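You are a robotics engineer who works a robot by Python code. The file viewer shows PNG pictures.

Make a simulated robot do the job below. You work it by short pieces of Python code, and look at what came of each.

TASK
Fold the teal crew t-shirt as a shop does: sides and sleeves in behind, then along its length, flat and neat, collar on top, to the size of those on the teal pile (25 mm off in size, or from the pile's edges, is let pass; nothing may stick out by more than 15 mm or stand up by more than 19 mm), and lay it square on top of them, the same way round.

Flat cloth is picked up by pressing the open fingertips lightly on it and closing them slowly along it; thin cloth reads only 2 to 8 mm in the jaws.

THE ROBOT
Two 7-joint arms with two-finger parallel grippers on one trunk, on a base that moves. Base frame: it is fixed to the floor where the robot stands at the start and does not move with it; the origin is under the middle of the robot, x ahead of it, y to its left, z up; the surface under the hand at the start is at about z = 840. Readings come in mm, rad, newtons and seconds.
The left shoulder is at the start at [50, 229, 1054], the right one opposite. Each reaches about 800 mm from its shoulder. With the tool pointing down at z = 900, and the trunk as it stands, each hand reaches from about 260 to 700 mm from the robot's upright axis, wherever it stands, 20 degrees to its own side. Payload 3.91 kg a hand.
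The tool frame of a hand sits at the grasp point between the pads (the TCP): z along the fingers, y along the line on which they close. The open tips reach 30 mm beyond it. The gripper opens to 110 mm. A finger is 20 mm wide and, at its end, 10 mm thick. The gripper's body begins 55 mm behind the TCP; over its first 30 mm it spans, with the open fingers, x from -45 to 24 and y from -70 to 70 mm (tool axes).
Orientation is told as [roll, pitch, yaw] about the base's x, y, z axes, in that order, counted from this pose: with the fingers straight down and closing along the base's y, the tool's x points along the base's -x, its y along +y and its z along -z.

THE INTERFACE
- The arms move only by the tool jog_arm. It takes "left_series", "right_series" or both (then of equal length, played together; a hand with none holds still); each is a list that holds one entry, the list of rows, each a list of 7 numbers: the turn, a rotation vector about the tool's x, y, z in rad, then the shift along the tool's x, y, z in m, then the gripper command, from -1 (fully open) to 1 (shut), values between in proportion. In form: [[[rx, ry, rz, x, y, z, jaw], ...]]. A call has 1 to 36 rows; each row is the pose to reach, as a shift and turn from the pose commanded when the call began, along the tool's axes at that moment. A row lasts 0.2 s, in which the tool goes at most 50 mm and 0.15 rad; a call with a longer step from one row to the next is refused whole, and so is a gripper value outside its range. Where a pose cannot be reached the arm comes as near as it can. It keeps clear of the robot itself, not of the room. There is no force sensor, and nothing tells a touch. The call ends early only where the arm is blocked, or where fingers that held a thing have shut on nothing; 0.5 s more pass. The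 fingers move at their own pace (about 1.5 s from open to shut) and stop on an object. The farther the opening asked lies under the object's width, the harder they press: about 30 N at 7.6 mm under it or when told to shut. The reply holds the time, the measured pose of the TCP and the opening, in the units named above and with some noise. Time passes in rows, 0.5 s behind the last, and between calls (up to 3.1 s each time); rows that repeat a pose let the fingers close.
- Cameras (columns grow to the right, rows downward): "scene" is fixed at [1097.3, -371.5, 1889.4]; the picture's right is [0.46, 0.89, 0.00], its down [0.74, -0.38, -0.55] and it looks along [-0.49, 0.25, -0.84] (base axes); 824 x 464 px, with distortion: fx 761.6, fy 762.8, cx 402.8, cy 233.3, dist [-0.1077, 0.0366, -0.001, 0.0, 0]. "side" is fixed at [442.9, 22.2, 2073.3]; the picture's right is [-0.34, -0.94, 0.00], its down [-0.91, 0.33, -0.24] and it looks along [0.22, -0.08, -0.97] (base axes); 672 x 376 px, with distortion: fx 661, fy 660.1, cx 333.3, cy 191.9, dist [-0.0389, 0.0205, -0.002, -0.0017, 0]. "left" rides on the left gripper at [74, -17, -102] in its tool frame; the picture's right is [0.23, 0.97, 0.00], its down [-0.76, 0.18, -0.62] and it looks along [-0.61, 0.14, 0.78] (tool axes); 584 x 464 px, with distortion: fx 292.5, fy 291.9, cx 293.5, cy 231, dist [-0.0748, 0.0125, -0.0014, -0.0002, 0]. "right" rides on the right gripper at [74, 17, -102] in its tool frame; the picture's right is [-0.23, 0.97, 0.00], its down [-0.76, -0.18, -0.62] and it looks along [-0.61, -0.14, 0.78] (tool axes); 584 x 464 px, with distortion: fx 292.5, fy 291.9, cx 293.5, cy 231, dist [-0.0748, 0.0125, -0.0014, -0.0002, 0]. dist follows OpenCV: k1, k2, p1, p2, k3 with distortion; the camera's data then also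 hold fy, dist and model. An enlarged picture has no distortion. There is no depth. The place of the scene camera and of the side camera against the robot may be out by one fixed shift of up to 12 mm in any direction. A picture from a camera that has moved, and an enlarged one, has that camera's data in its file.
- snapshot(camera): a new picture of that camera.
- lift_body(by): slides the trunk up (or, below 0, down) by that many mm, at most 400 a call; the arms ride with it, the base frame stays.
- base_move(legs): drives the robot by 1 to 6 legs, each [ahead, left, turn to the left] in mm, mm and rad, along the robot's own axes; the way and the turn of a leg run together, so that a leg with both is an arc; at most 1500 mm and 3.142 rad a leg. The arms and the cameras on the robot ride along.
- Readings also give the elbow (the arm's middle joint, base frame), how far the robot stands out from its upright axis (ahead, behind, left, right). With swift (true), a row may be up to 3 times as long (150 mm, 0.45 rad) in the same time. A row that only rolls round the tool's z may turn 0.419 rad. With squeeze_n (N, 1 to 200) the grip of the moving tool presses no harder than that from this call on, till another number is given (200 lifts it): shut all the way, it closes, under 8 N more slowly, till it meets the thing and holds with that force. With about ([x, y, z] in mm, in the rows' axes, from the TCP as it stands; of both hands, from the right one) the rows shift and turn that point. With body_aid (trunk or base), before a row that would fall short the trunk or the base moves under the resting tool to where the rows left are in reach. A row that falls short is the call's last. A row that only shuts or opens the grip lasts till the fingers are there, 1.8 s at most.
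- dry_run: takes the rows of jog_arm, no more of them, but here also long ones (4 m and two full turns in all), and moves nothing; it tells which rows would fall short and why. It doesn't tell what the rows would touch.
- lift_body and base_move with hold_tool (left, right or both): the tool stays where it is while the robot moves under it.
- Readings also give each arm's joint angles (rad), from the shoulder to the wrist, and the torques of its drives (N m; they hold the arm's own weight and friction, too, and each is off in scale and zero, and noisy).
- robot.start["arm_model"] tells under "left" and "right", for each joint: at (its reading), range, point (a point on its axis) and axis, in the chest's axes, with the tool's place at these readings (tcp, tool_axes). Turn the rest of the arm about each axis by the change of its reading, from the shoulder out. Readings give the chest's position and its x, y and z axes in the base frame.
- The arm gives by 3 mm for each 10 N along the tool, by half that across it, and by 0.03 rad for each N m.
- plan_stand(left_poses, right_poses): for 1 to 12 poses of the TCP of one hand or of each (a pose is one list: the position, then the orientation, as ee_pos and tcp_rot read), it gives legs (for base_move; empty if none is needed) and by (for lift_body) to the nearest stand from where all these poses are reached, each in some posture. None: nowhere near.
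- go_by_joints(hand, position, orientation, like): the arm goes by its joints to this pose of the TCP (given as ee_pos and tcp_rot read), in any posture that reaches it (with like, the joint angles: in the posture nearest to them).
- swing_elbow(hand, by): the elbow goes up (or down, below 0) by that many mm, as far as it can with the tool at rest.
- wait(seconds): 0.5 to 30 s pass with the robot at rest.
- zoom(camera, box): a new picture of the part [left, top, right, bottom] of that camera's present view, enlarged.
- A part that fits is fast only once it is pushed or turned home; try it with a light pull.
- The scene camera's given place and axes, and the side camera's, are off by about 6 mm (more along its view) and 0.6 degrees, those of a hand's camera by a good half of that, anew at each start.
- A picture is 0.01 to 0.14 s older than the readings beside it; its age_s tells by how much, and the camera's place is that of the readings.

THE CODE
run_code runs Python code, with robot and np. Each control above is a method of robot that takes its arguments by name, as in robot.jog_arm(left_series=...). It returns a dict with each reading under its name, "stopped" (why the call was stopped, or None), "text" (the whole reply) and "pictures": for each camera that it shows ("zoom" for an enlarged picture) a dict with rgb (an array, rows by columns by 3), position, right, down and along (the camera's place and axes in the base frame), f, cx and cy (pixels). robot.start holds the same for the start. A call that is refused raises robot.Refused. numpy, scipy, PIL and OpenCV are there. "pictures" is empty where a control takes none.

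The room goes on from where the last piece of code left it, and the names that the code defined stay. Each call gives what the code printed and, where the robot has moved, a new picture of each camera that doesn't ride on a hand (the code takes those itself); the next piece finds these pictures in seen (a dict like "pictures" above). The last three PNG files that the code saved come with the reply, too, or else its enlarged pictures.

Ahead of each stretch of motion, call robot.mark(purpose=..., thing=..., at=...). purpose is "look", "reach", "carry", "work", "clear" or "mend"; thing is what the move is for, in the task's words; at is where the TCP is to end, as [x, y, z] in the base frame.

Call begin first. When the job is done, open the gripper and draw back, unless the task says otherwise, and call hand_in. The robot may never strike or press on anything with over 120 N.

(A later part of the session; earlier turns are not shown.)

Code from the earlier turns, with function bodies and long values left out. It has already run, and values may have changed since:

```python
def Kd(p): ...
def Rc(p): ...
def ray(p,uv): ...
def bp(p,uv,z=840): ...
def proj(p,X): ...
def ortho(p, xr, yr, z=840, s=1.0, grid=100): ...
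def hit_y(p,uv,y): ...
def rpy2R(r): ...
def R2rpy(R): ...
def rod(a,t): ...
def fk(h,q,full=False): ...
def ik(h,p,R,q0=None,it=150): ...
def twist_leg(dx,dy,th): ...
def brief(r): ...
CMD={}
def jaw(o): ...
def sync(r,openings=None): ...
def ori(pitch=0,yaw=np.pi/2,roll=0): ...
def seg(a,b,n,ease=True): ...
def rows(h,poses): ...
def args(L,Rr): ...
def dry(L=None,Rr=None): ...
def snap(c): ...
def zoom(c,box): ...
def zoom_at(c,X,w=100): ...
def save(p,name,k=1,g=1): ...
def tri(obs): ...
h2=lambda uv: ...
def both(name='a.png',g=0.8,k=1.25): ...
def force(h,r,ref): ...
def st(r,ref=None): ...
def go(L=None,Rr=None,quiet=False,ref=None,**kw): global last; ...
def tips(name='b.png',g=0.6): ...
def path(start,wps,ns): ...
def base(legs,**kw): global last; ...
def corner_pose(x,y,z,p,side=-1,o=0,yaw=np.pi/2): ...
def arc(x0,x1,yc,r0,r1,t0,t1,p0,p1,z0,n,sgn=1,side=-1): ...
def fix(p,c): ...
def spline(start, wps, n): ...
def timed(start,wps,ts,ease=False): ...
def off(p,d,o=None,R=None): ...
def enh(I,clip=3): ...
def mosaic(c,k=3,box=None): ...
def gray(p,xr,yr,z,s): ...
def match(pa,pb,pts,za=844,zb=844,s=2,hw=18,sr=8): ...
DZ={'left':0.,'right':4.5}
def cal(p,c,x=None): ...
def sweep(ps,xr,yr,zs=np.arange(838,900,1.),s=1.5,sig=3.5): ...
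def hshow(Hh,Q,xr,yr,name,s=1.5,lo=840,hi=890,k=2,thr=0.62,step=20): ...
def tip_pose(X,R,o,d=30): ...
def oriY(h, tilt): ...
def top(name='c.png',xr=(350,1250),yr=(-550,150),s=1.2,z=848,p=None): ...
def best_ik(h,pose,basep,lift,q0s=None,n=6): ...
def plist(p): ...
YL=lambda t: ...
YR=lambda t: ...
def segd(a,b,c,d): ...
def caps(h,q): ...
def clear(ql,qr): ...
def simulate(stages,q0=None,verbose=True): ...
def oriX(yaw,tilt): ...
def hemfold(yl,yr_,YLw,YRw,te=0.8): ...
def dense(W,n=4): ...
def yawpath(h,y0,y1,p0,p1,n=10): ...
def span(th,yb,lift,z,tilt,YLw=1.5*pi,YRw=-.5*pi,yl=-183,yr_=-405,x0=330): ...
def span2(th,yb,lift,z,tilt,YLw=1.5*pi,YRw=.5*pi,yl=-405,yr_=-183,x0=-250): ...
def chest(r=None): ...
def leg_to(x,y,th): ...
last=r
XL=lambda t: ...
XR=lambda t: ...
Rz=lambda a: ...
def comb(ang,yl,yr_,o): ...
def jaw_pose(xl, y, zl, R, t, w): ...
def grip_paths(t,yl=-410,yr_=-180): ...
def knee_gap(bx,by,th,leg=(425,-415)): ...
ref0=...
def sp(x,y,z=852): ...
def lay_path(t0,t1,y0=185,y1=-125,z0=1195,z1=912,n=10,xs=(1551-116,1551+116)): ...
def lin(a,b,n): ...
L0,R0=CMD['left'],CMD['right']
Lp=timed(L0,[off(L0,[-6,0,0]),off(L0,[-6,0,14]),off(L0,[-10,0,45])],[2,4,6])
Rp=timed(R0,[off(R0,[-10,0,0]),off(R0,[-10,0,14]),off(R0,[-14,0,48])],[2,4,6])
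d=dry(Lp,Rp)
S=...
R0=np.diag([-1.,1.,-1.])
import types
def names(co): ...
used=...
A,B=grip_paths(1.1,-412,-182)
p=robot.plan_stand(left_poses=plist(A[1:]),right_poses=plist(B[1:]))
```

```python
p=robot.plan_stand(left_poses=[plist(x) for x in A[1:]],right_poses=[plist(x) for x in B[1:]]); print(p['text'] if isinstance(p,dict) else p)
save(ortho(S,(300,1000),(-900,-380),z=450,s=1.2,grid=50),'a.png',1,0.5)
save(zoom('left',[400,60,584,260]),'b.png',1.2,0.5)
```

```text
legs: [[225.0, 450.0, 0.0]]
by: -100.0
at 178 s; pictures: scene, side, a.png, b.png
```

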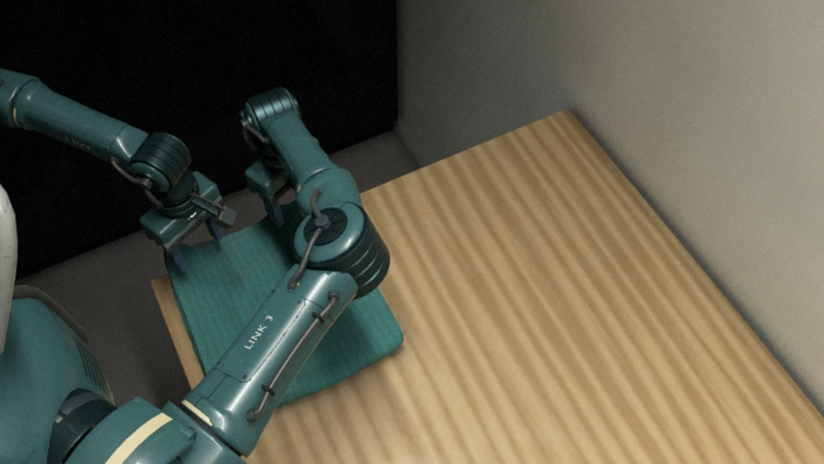

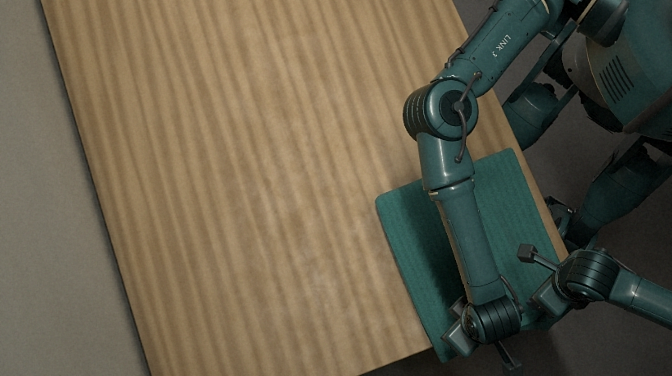

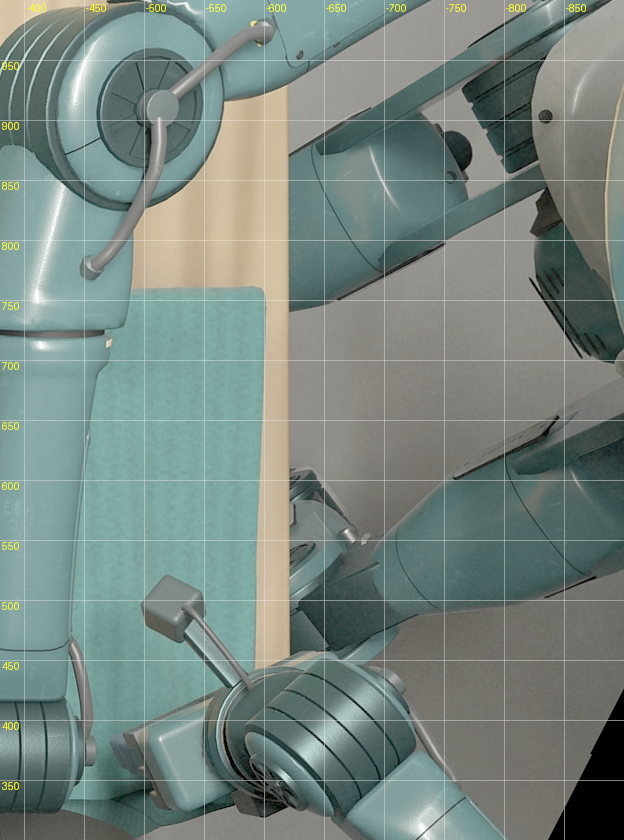

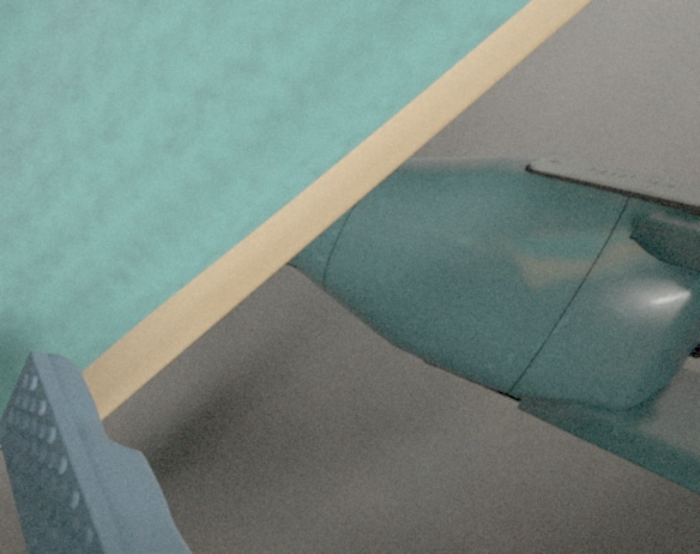

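```python
def xf(p,frm,to):   # pose that rides with the base from stand frm to stand to
    Rr_=Rz(to[2]-frm[2]); v=np.array(p[0],float)-[frm[0],frm[1],0]
    return [Rr_@v+[to[0],to[1],(to[3]-frm[3]) if len(to)>3 and len(frm)>3 else 0],Rr_@p[1],p[2]]
def approach(sL,sR,t,yl,yr_,n1=14):
    out=[]
    for s,X,y in ((sL,XL,yl),(sR,XR,yr_)):
        R=X(t)
        p1=jaw_pose(300,y,812,R,t,84); p2=jaw_pose(345,y,797,R,t,84); p3=jaw_pose(377,y,797,R,t,84)
        out.append(timed(s,[p1,p2,p3],[n1,n1+2,n1+5]))
    return out
cur=tuple(chest())
for stand in [(320,-780,2.143),(280,-750,2.143),(240,-740,2.143),(260,-760,1.95)]:
  for t in (1.1,):
    sL,sR=xf(CMD['left'],cur,stand),xf(CMD['right'],cur,stand)
    La,Ra=approach(sL,sR,t,-412,-182)
    for P_,X,y in ((La,XL,-412),(Ra,XR,-182)):
        P_+=lin(P_[-1],jaw_pose(379,y,842,X(t),t,12),3)
        P_+=lin(P_[-1],tip_pose([400,y,1160],X(0.7),12),10)
    print(stand,t,round(knee_gap(*stand)),end=' ')
    d=dry([xf(p,stand,cur) for p in La],[xf(p,stand,cur) for p in Ra])
    simulate([('s',(*stand,120),La,Ra)])
```

```text
(320, -780, 2.143) 1.1 69 right hand would fall short: row 8, 9, 10, 11, 12, 13 (row 8: the arm is stretched; short by 21.0 mm and 0.105 rad; another posture of the arm reaches the last pose; with body_aid the robot looks for a place from which the rows are in reach)
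   s err 0.001 0.040 arm-arm 20 torso 119 margin 0.19 0.03 [1.9, -0.2, -1.4, 1.4, -1.0, 1.2, 1.0] [2.4, 0.5, -2.5, 1.3, -1.2, 2.0, -2.2]
(280, -750, 2.143) 1.1 78 every row is in reach
   s err 0.001 0.007 arm-arm 22 torso 93 margin 0.13 0.03 [1.8, -0.3, -1.3, 1.4, -1.1, 1.1, 1.2] [2.5, 0.6, -2.5, 1.5, -1.2, 2.0, -2.2]
(240, -740, 2.143) 1.1 108 every row is in reach
   s err 0.001 0.061 arm-arm 1 torso 74 margin 0.03 0.03 [1.9, -0.4, -1.3, 1.4, -1.0, 1.1, 1.2] [2.6, 0.8, -2.5, 1.6, -1.3, 2.0, -2.1]
(260, -760, 1.95) 1.1 68 right hand would fall short: row 8, 9, 10, 11 (row 8: the arm is stretched; short by 18.0 mm and 0.122 rad; another posture of the arm reaches the last pose; with body_aid the robot looks for a place from which the rows are in reach)
   s err 0.001 0.026 arm-arm 23 torso 111 margin 0.26 0.03 [1.9, -0.1, -1.4, 1.5, -1.1, 1.1, 1.3] [2.3, 0.4, -2.4, 1.3, -1.3, 2.0, -2.3]
at 178 s; pictures: scene, side
```

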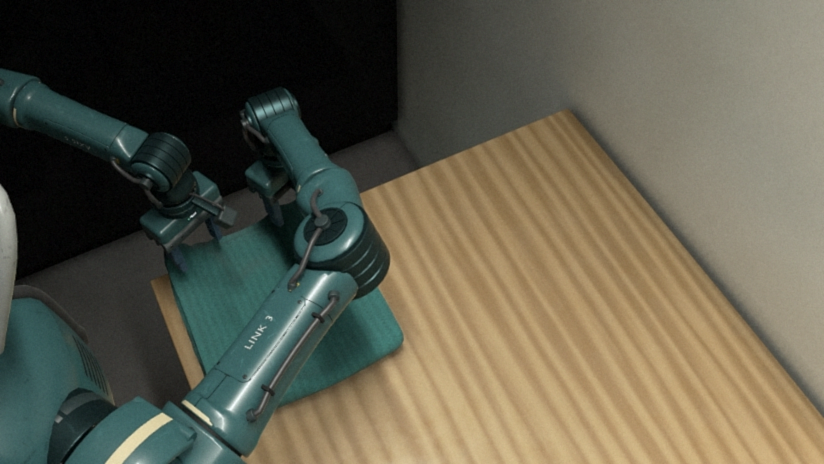

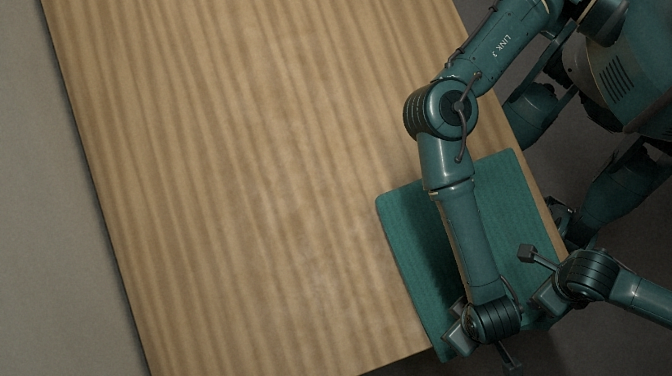

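```python
c0=chest()
def legs_via(pts):
    out=[]; c_=np.array(chest())
    for x,y,th in pts:
        d_=Rz(-c_[2])[:2,:2]@(np.array([x,y])-c_[:2]); out.append(twist_leg(float(d_[0]),float(d_[1]),float(th-c_[2]))); c_=np.array([x,y,th])
    return out
lg=legs_via([(470,-820,c0[2]),(272,-745,c0[2])]); print(lg,last['left_elbow'])
robot.mark(purpose='reach',thing='teal t-shirt',at=[350,-412,858])
r=base(lg)
print(r['left_elbow'],r['stands out'])
ps=mosaic('side',3,[330,60,672,376]); S=cal(ps,'side'); top('c.png',(300,720),(-500,-100),2.2,z=852,p=S)
pc=mosaic('scene',3,[100,150,460,464]); C=cal(pc,'scene'); save(ortho(C,(300,720),(-500,-100),z=852,s=2.2,grid=50),'b.png',1,0.8)
```

```text
[[-5.675827029092357, 259.57633749541935, 0.0], [170.65971745280703, 125.31664230631172, 0.0]] [204.0, -589.1, 1174.0]
left cmd [  -3.9 -444.5  926.4] is [-3.9, -444.5, 926.4] [0.004, -0.002, -2.714] open 62.1 F 
right cmd [  -8.3 -283.8  923.9] is [-8.3, -283.8, 923.9] [0.007, 0.002, 0.424] open 61.8 F 
base [268.9, -741.9, 2.144] [271.6, -741.3, 1174.4] None {}
[-209.9, -655.9, 1174.1] [600.0, 300.0, 420.0, 320.0]
at 183 s; pictures: scene, side, c.png, b.png
```

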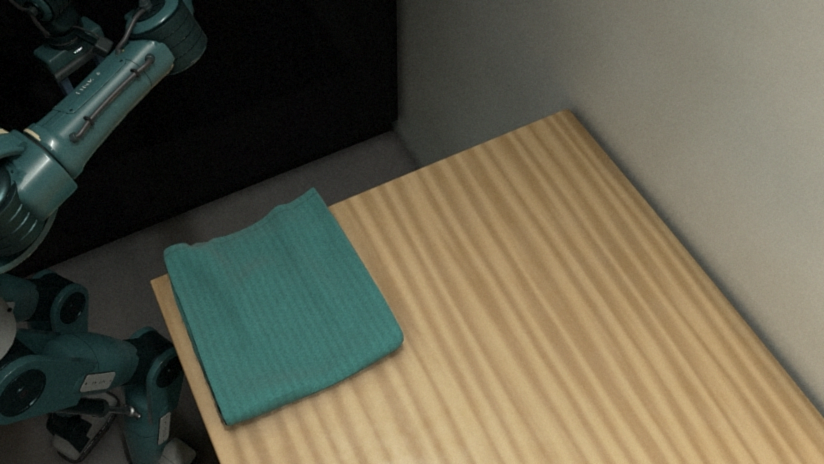

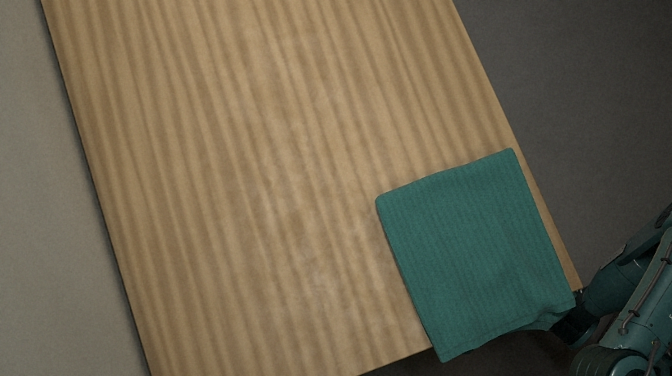

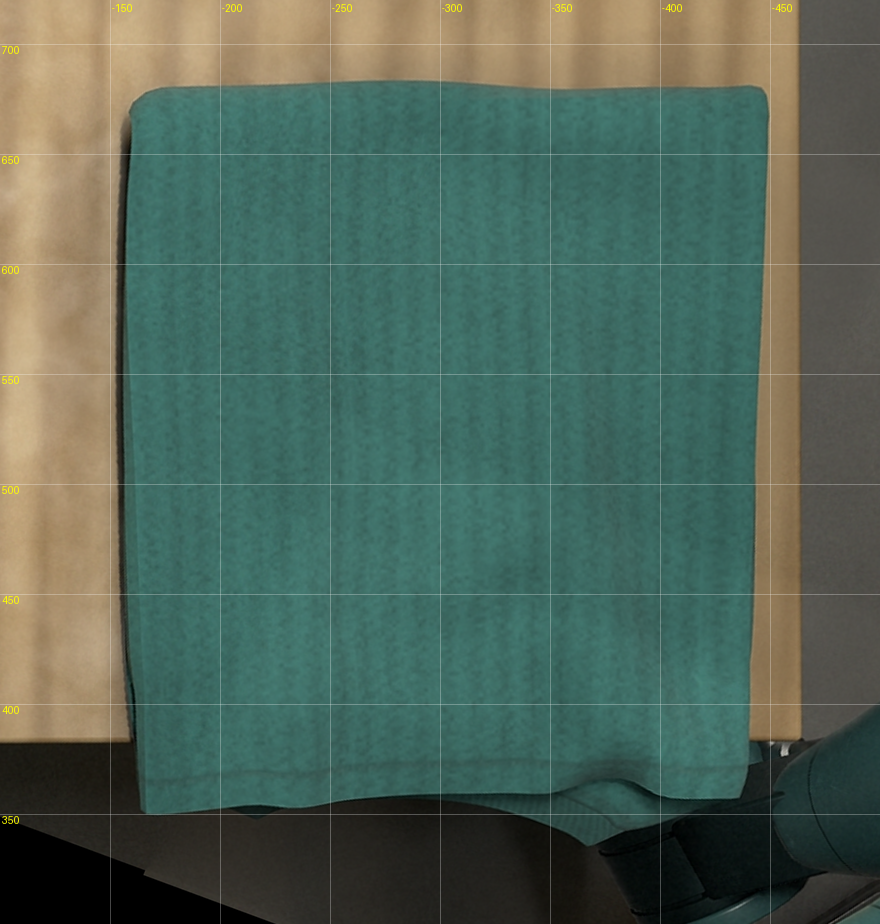

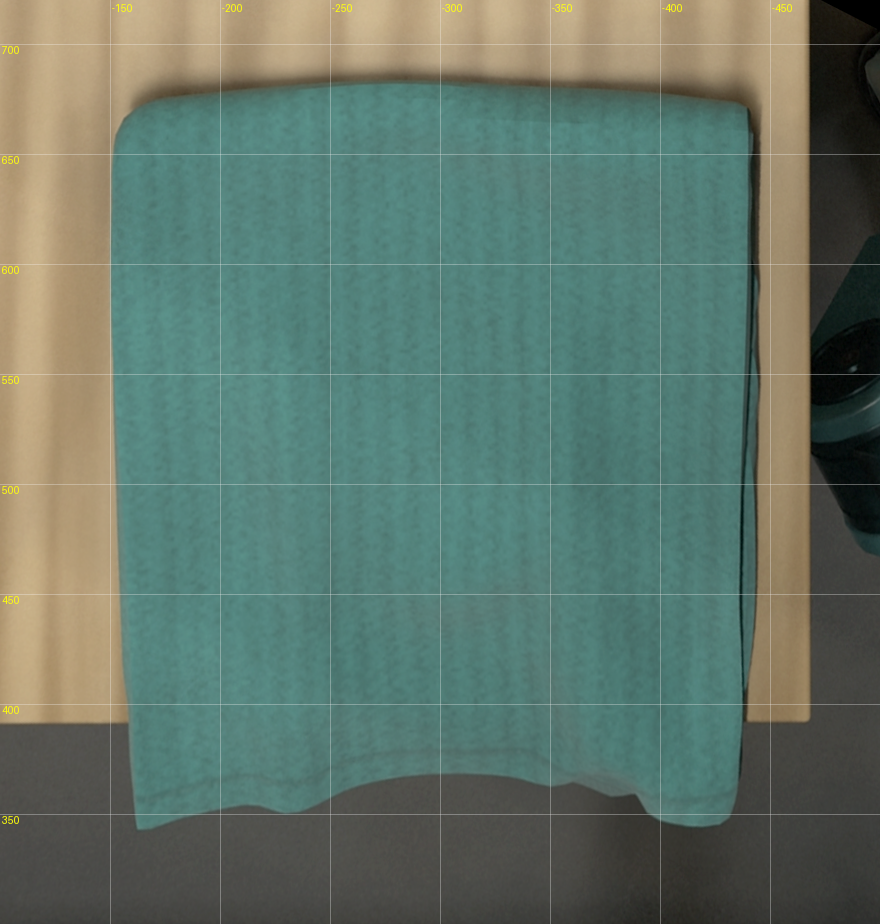

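```python
T_=1.1; yl,yr_=-415,-184
def pre(X,y,s,dy):
    R=X(T_); p1=jaw_pose(285,y,815,R,T_,100); p2=jaw_pose(325,y,800,R,T_,100)
    mid=[np.array([140,y+dy,915.]),Rz(-0.55)@X(0.35),85]
    return timed(s,[mid,p1,p2],[7,15,18])
Lp,Rp=pre(XL,yl,CMD['left'],-25),pre(XR,yr_,CMD['right'],-30)
Lx=Lp+lin(Lp[-1],jaw_pose(378,yl,790,XL(T_),T_,100),3); Lx+=lin(Lx[-1],jaw_pose(378,yl,842,XL(T_),T_,12),3)
Rx=Rp+lin(Rp[-1],jaw_pose(378,yr_,786,XR(T_),T_,100),3); Rx+=lin(Rx[-1],jaw_pose(378,yr_,838,XR(T_),T_,12),3)
d=dry(Lx,Rx)
c=chest(); q,o=simulate([('s',(*c,120),Lp,Rp),('g',(*c,120),Lx[18:],Rx[18:])])
def world_joints(h,q,c,lf=120):
    T,R,p,ax=fk(h,q,True); return (p@Rz(c[2]).T+[c[0],c[1],1054+lf]).round()
print(world_joints('left',q['left'],c)[[1,3,5]],world_joints('right',q['right'],c)[[1,3,5]])
```

```text
every row is in reach
   s err 0.001 0.000 arm-arm 30 torso 106 margin 0.43 0.06 [0.9, 0.0, -1.6, 1.5, -1.3, 0.7, 0.4] [1.5, 0.4, -2.4, 1.1, -1.5, 1.9, -1.8]
   g err 0.000 0.000 arm-arm 31 torso 88 margin 0.29 0.14 [0.9, -0.1, -1.6, 1.4, -1.3, 0.7, 0.5] [1.5, 0.5, -2.4, 1.2, -1.6, 1.9, -1.8]
[[  52. -824. 1174.]
 [ -49. -600.  984.]
 [ 185. -415.  947.]] [[ 437. -575. 1174.]
 [ 385. -269. 1150.]
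 [ 185. -184.  943.]]
at 183 s; pictures: scene, side
```

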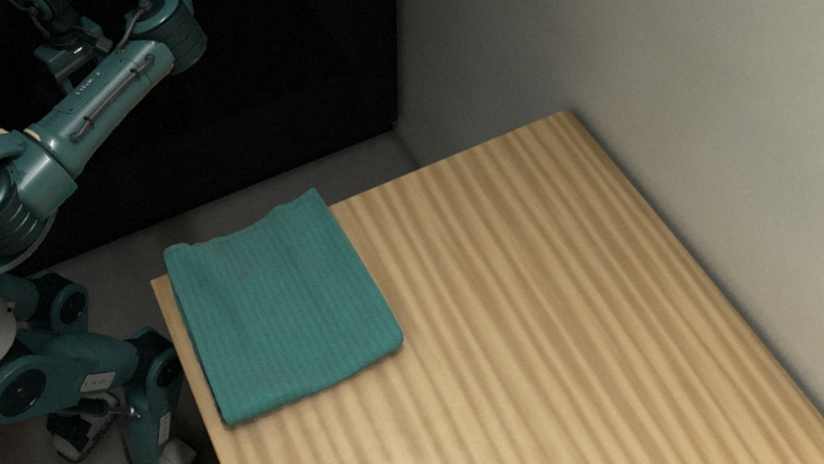

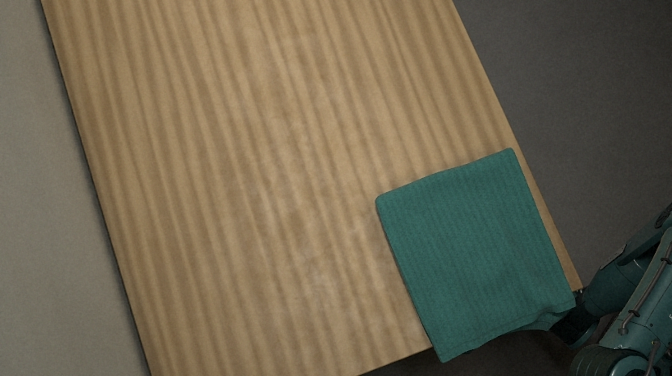

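```python
robot.mark(purpose='reach',thing='teal t-shirt',at=[float(v) for v in Lp[-1][0].round()])
r=go(Lp,Rp); ref0=r
snap('left');snap('right'); both('a.png',g=0.6)
ml=mosaic('left',3,[100,0,484,330]); mr=mosaic('right',3,[100,0,484,330])
save(ml,'b.png',0.9,0.55); save(mr,'c.png',0.9,0.55)
```

```text
left cmd [ 320.9 -415.   858.2] is [320.5, -414.4, 858.5] [1.098, 0.003, -1.574] open 100.0 F 
right cmd [ 320.9 -184.   858.2] is [320.9, -183.1, 858.6] [-1.101, 0.0, 1.571] open 99.8 F
at 187 s; pictures: scene, side, a.png, b.png, c.png
```

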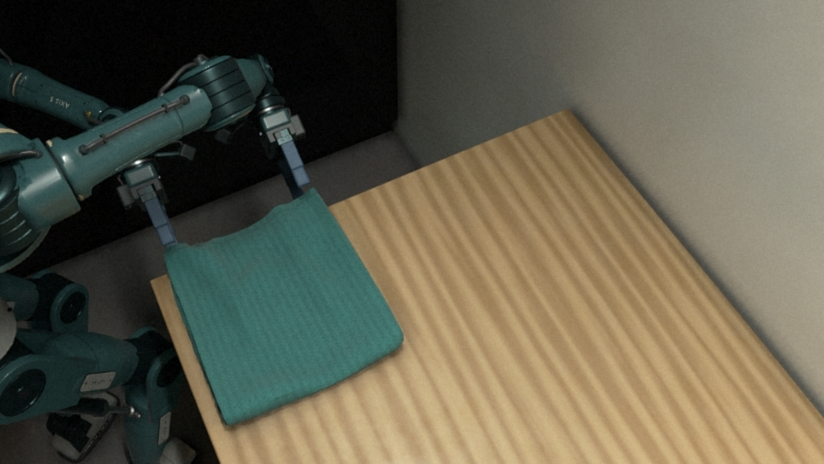

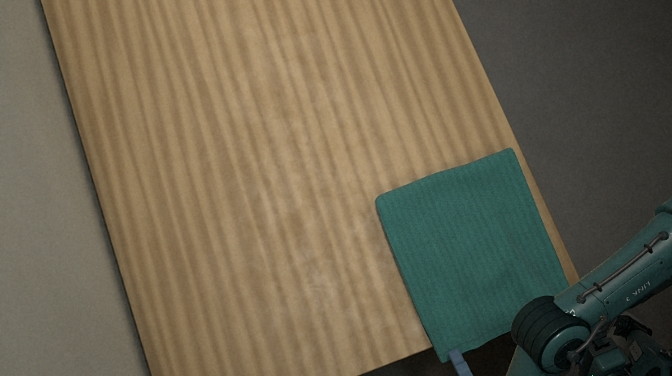

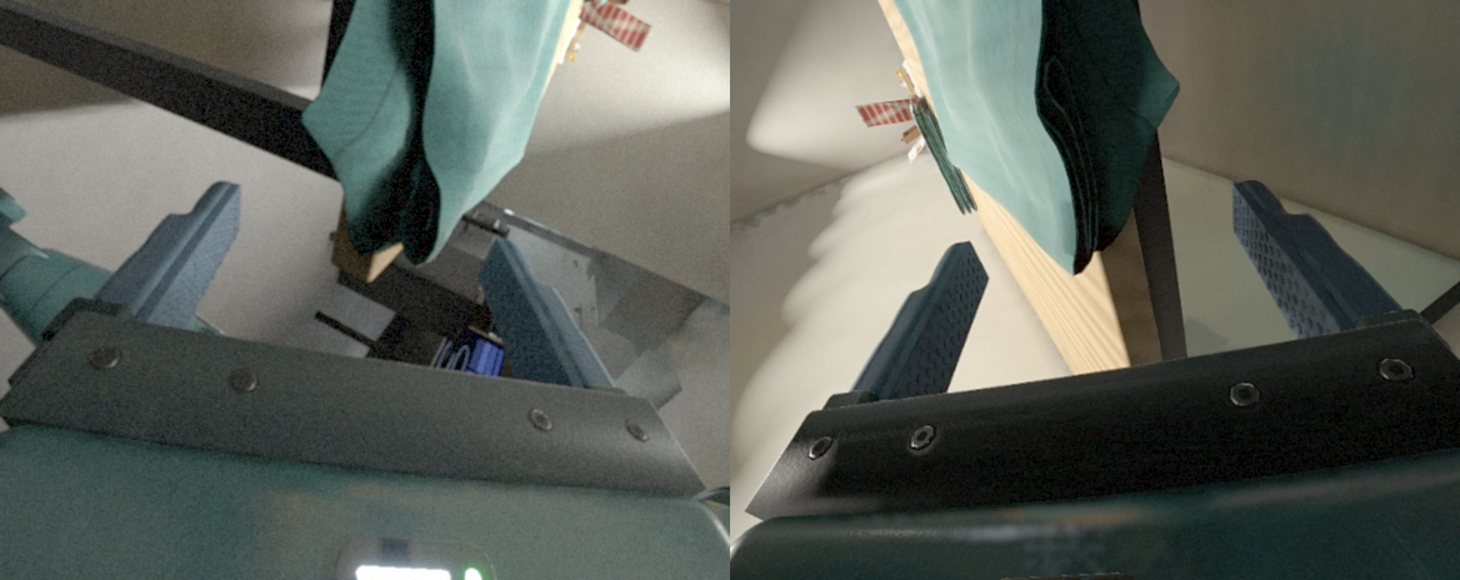

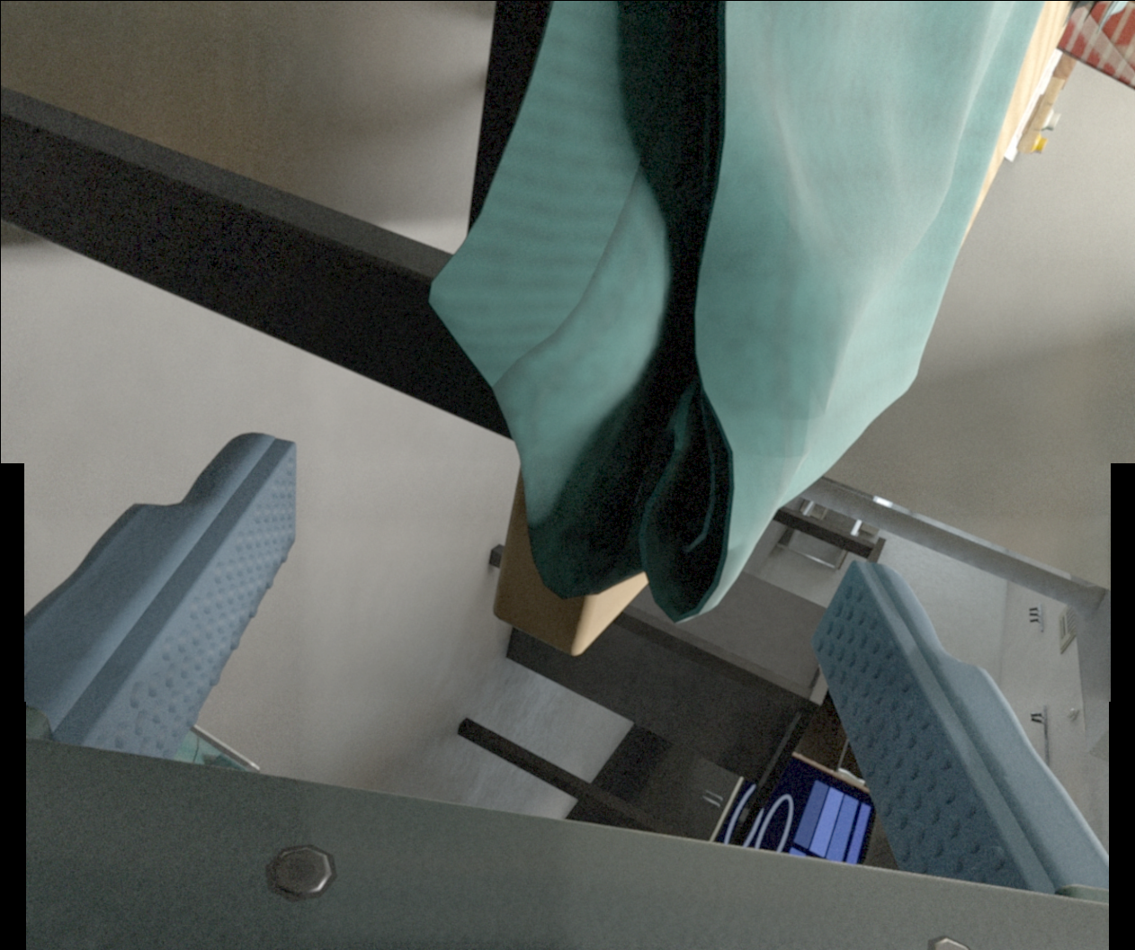

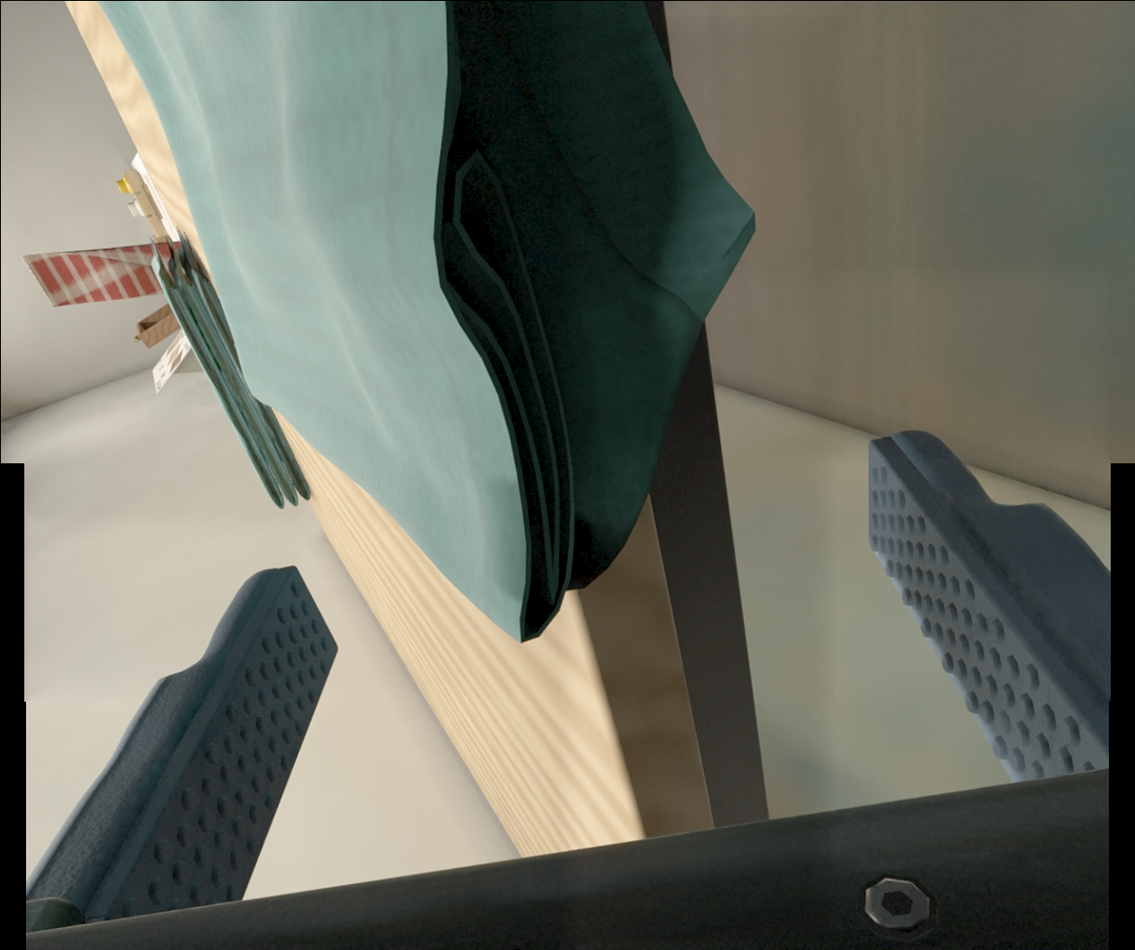

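```python
Lm,Rm=cal(ml,'left'),cal(mr,'right')
def onplane(p,uv,ax,val):
    d_=ray(p,np.array(uv,float).reshape(-1,2)); o_=np.array(p['position'],float); return (o_+d_*((val-o_[ax])/d_[:,ax])[:,None]).round(1)
k=0.9
print('DZ',DZ,'cam',Lm['position'].round(),Rm['position'].round())
print('L corner top/bottom on y=-466',onplane(Lm,np.array([[578,655],[495,612]])/k,1,-466))
print('L corner on x=384',onplane(Lm,np.array([[578,655],[495,612]])/k,0,384))
print('R top edge on x=384',onplane(Rm,np.array([[582,600],[645,835]])/k,0,384),'bottom',onplane(Rm,np.array([[651,500],[713,826]])/k,0,384))
# fingertip check: pad corners
def padpts(pose,sg):
    T,R,w=pose; return np.array([T+R@[sx,sg*w/2,30] for sx in (-10,10)])
for h,m in (('left',Lm),('right',Rm)):
    pose=[np.array(r[h+'_ee_pos'])+[0,0,DZ[h]],rpy2R(r[h+'_tcp_rot']),r[h+'_opening']]
    print(h,(proj(m,np.vstack([padpts(pose,1),padpts(pose,-1)]))*k).round().tolist())
# shoulder edge
eL=np.array([[430,298],[493,387],[515,440],[528,520],[540,580],[563,597]])/k
eR=np.array([[755,215],[705,320],[670,430],[648,500],[615,560],[580,588]])/k
for x in (345,352,360): print('L x',x,onplane(Lm,eL,0,x)[:,1:].tolist())
for x in (352,358,365): print('R x',x,onplane(Rm,eR,0,x)[:,1:].tolist())
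print('L hem',onplane(Lm,np.array([[700,380],[733,460],[720,590],[680,621],[642,530]])/k,0,357)[:,1:].tolist())
print('R hem',onplane(Rm,np.array([[440,285],[490,380],[525,520],[522,640],[572,560]])/k,0,353)[:,1:].tolist())
ps=mosaic('side',3,[400,250,672,376]); S=cal(ps,'side'); save(ortho(S,(300,420),(-470,-130),z=880,s=4,grid=10),'a.png',1,0.6)
pc=mosaic('scene',3,[100,120,380,300]); C=cal(pc,'scene'); save(ortho(C,(300,420),(-470,-130),z=880,s=4,grid=10),'b.png',1,0.6)
```

```text
DZ {'left': 0.0, 'right': 4.5} cam [ 225. -343.  889.] [ 228. -254.  892.]
L corner top/bottom on y=-466 [[ 383.6 -466.   840.4]
 [ 384.1 -466.   814.4]]
L corner on x=384 [[ 384.  -466.3  840.3]
 [ 384.  -465.9  814.5]]
R top edge on x=384 [[ 384.  -148.6  837.9]
 [ 384.   -57.8  838.1]] bottom [[ 384.  -165.9  814.3]
 [ 384.   -44.1  814.2]]
left [[805.0, 634.0], [848.0, 550.0], [298.0, 534.0], [300.0, 432.0]]
right [[857.0, 545.0], [855.0, 441.0], [341.0, 647.0], [296.0, 561.0]]
L x 345 [[-382.2, 809.6], [-392.2, 824.1], [-399.6, 830.0], [-413.1, 835.7], [-423.9, 840.8], [-425.1, 846.2]]
L x 352 [[-384.5, 804.9], [-395.1, 820.3], [-402.9, 826.6], [-417.2, 832.6], [-428.6, 837.9], [-429.9, 843.7]]
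L x 360 [[-387.1, 799.6], [-398.4, 815.9], [-406.6, 822.7], [-421.9, 829.0], [-434.0, 834.7], [-435.4, 840.8]]
R x 352 [[-224.8, 801.5], [-211.7, 813.6], [-195.5, 823.8], [-184.2, 830.9], [-175.3, 840.2], [-172.9, 848.7]]
R x 358 [[-223.4, 797.1], [-209.7, 809.8], [-192.7, 820.5], [-180.8, 827.9], [-171.5, 837.7], [-169.0, 846.6]]
R x 365 [[-221.7, 792.0], [-207.3, 805.4], [-189.4, 816.7], [-176.9, 824.5], [-167.0, 834.8], [-164.4, 844.2]]
L hem [[-382.1, 855.5], [-392.4, 865.4], [-416.3, 871.8], [-426.3, 866.8], [-411.6, 853.8]]
R hem [[-231.0, 857.1], [-215.5, 853.9], [-190.5, 855.0], [-167.3, 862.7], [-178.8, 848.4]]
at 187 s; pictures: a.png, b.png
```

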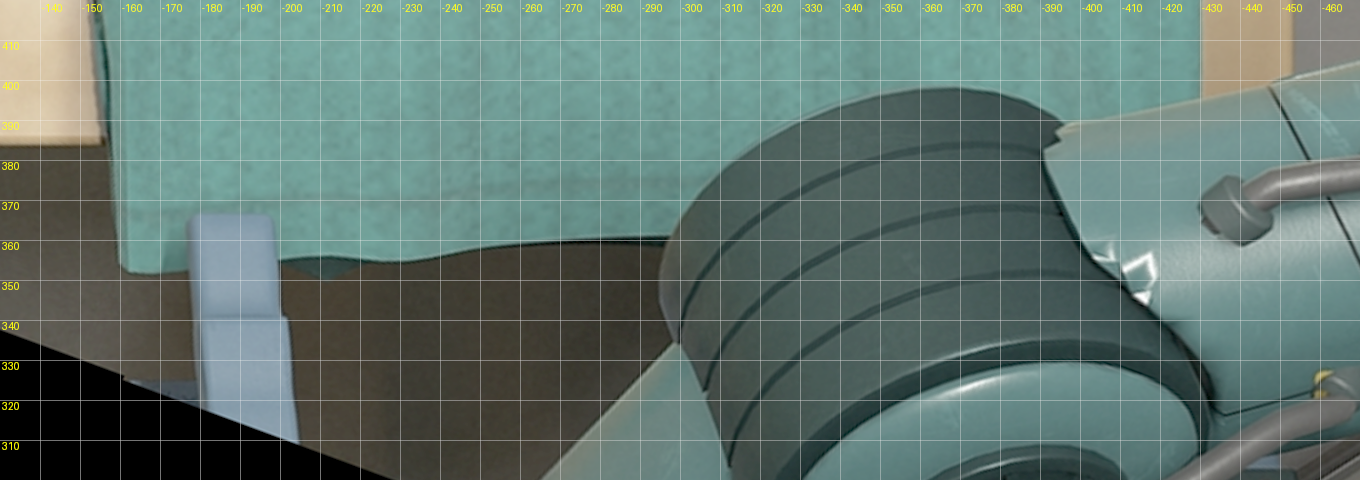

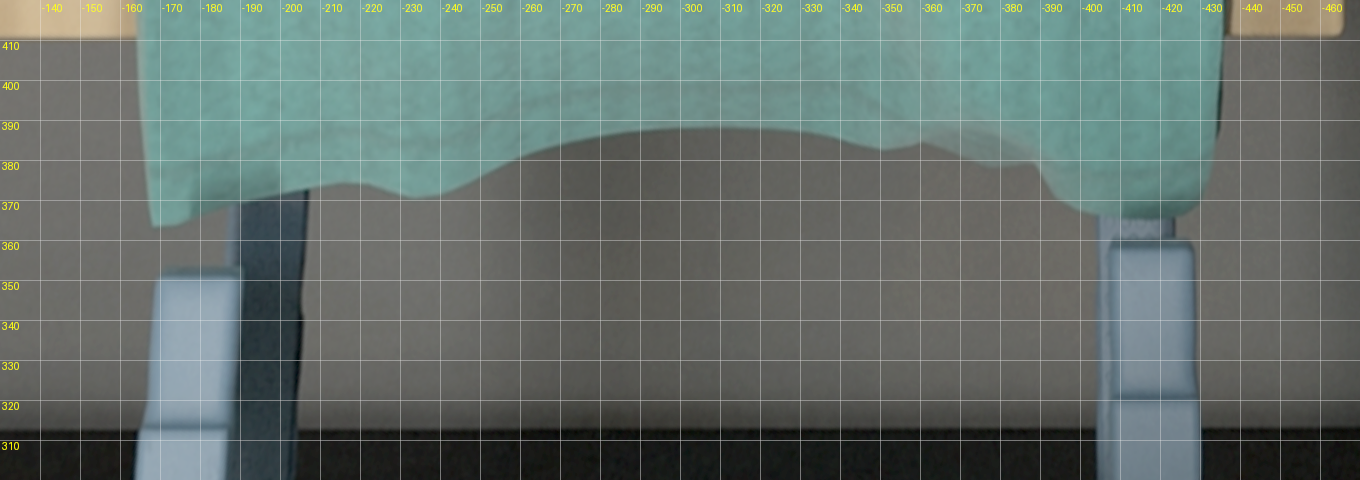

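```python
yl,yr_=-412,-183
def gp(X,y,s,dx,dz):
    R=X(T_); J=lambda x,z,w:jaw_pose(x+dx,y,z+dz,R,T_,w)
    P_=timed(s,[J(362,798,98),J(378,806,88),J(379.5,828,56),J(379.5,843,30),J(379.5,845,14)],[3,5,8,11,13])
    e=J(379.5,846,10); e[2]=0
    return P_+[e,e,e]
Lp,Rp=gp(XL,yl,CMD['left'],0,0),gp(XR,yr_,CMD['right'],1,-5)
d=dry(Lp,Rp)
if 'every row' in d['text']:
    robot.mark(purpose='reach',thing='teal t-shirt',at=[float(v) for v in Lp[-1][0].round()])
    r=go(Lp,Rp,ref=ref0)
    snap('left');snap('right'); both('a.png',g=0.6)
    save({'rgb':np.hstack([zoom('left',[190,40,400,260])['rgb'],zoom('right',[184,40,394,260])['rgb']])},'b.png',1.6,0.55)
```

```text
every row is in reach
left cmd [ 355.  -412.   864.1] is [354.5, -412.0, 864.5] [1.103, 0.0, -1.571] open 7.7 F [-1.6 -0.2  2.4]
right cmd [ 356.  -183.   859.1] is [355.6, -182.4, 860.1] [-1.103, -0.002, 1.573] open 7.7 F [1.  1.9 3.8]
at 190 s; pictures: scene, side, a.png, b.png
```

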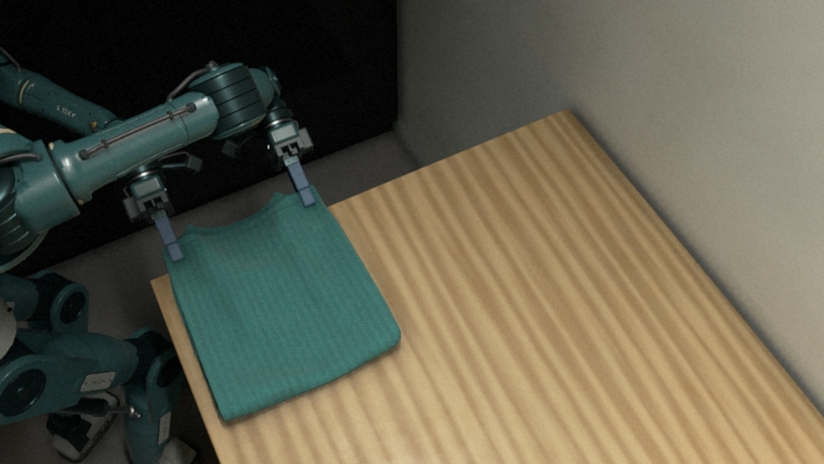

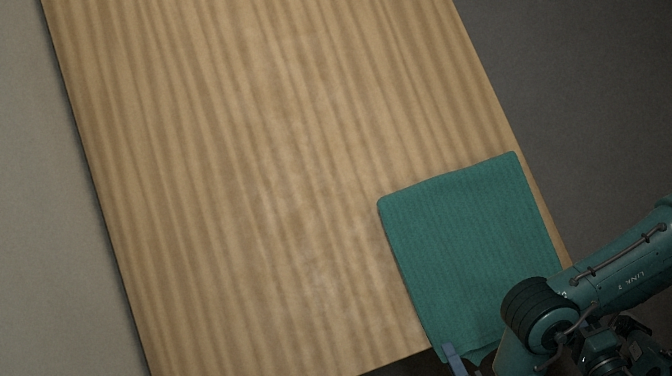

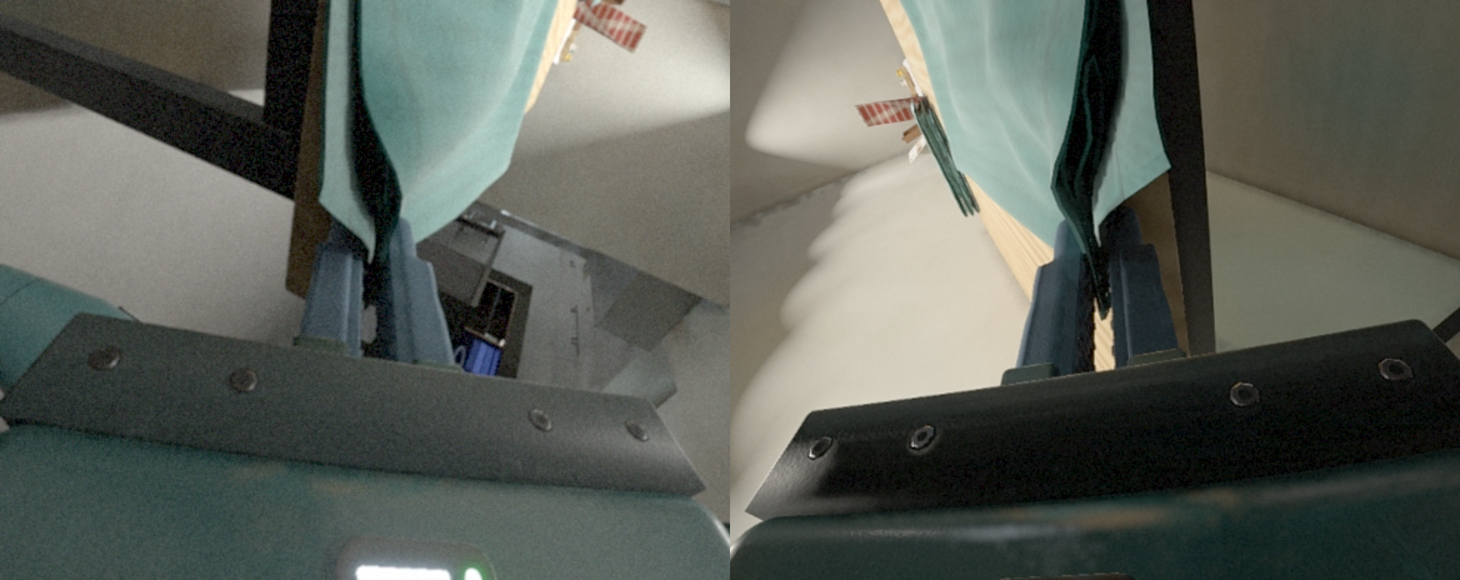

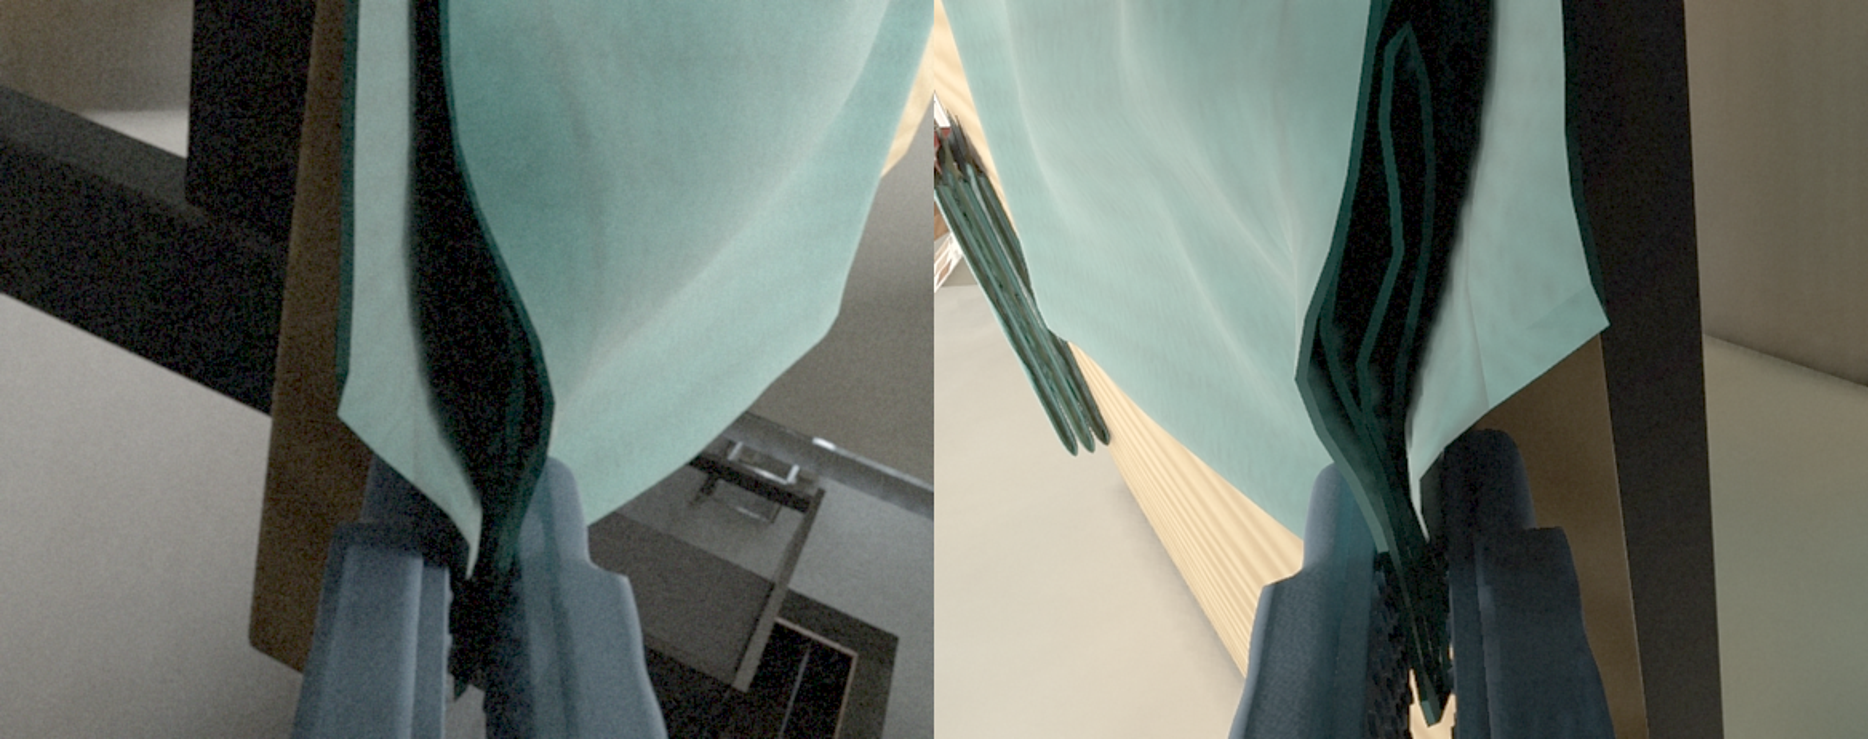

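```python
ps=mosaic('side',3,[330,100,672,376]); S=cal(ps,'side'); top('c.png',(320,720),(-500,-100),2.2,z=858,p=S)
zk=zoom('scene',[0,250,250,464]); save(zk,'a.png',1.6,0.5); print(zk['rgb'].shape)
La,Ra=lay_path(1.2,1.1,n=3)
p=robot.plan_stand(left_poses=[plist(x) for x in La],right_poses=[plist(x) for x in Ra]); print(p['text'] if isinstance(p,dict) else p)
c=np.array(last['robot x, y, heading'])
for l in p['legs']:
    a_,b_,t_=l
    if abs(t_)>1e-6:
        k_=np.sin(t_/2)/(t_/2); dd=Rz(c[2]+t_/2)[:2,:2]@[a_*k_,b_*k_]
    else: dd=Rz(c[2])[:2,:2]@[a_,b_]
    c=c+[*dd,t_]; print(c.round(2))
```

```text
(460, 824, 3)
legs: None
by: None
Traceback (most recent call last):
  File "code92", line 7, in <module>
    for l in p['legs']:
             ~^^^^^^^^
TypeError: 'NoneType' object is not iterable
at 190 s; pictures: scene, side, c.png, a.png
```

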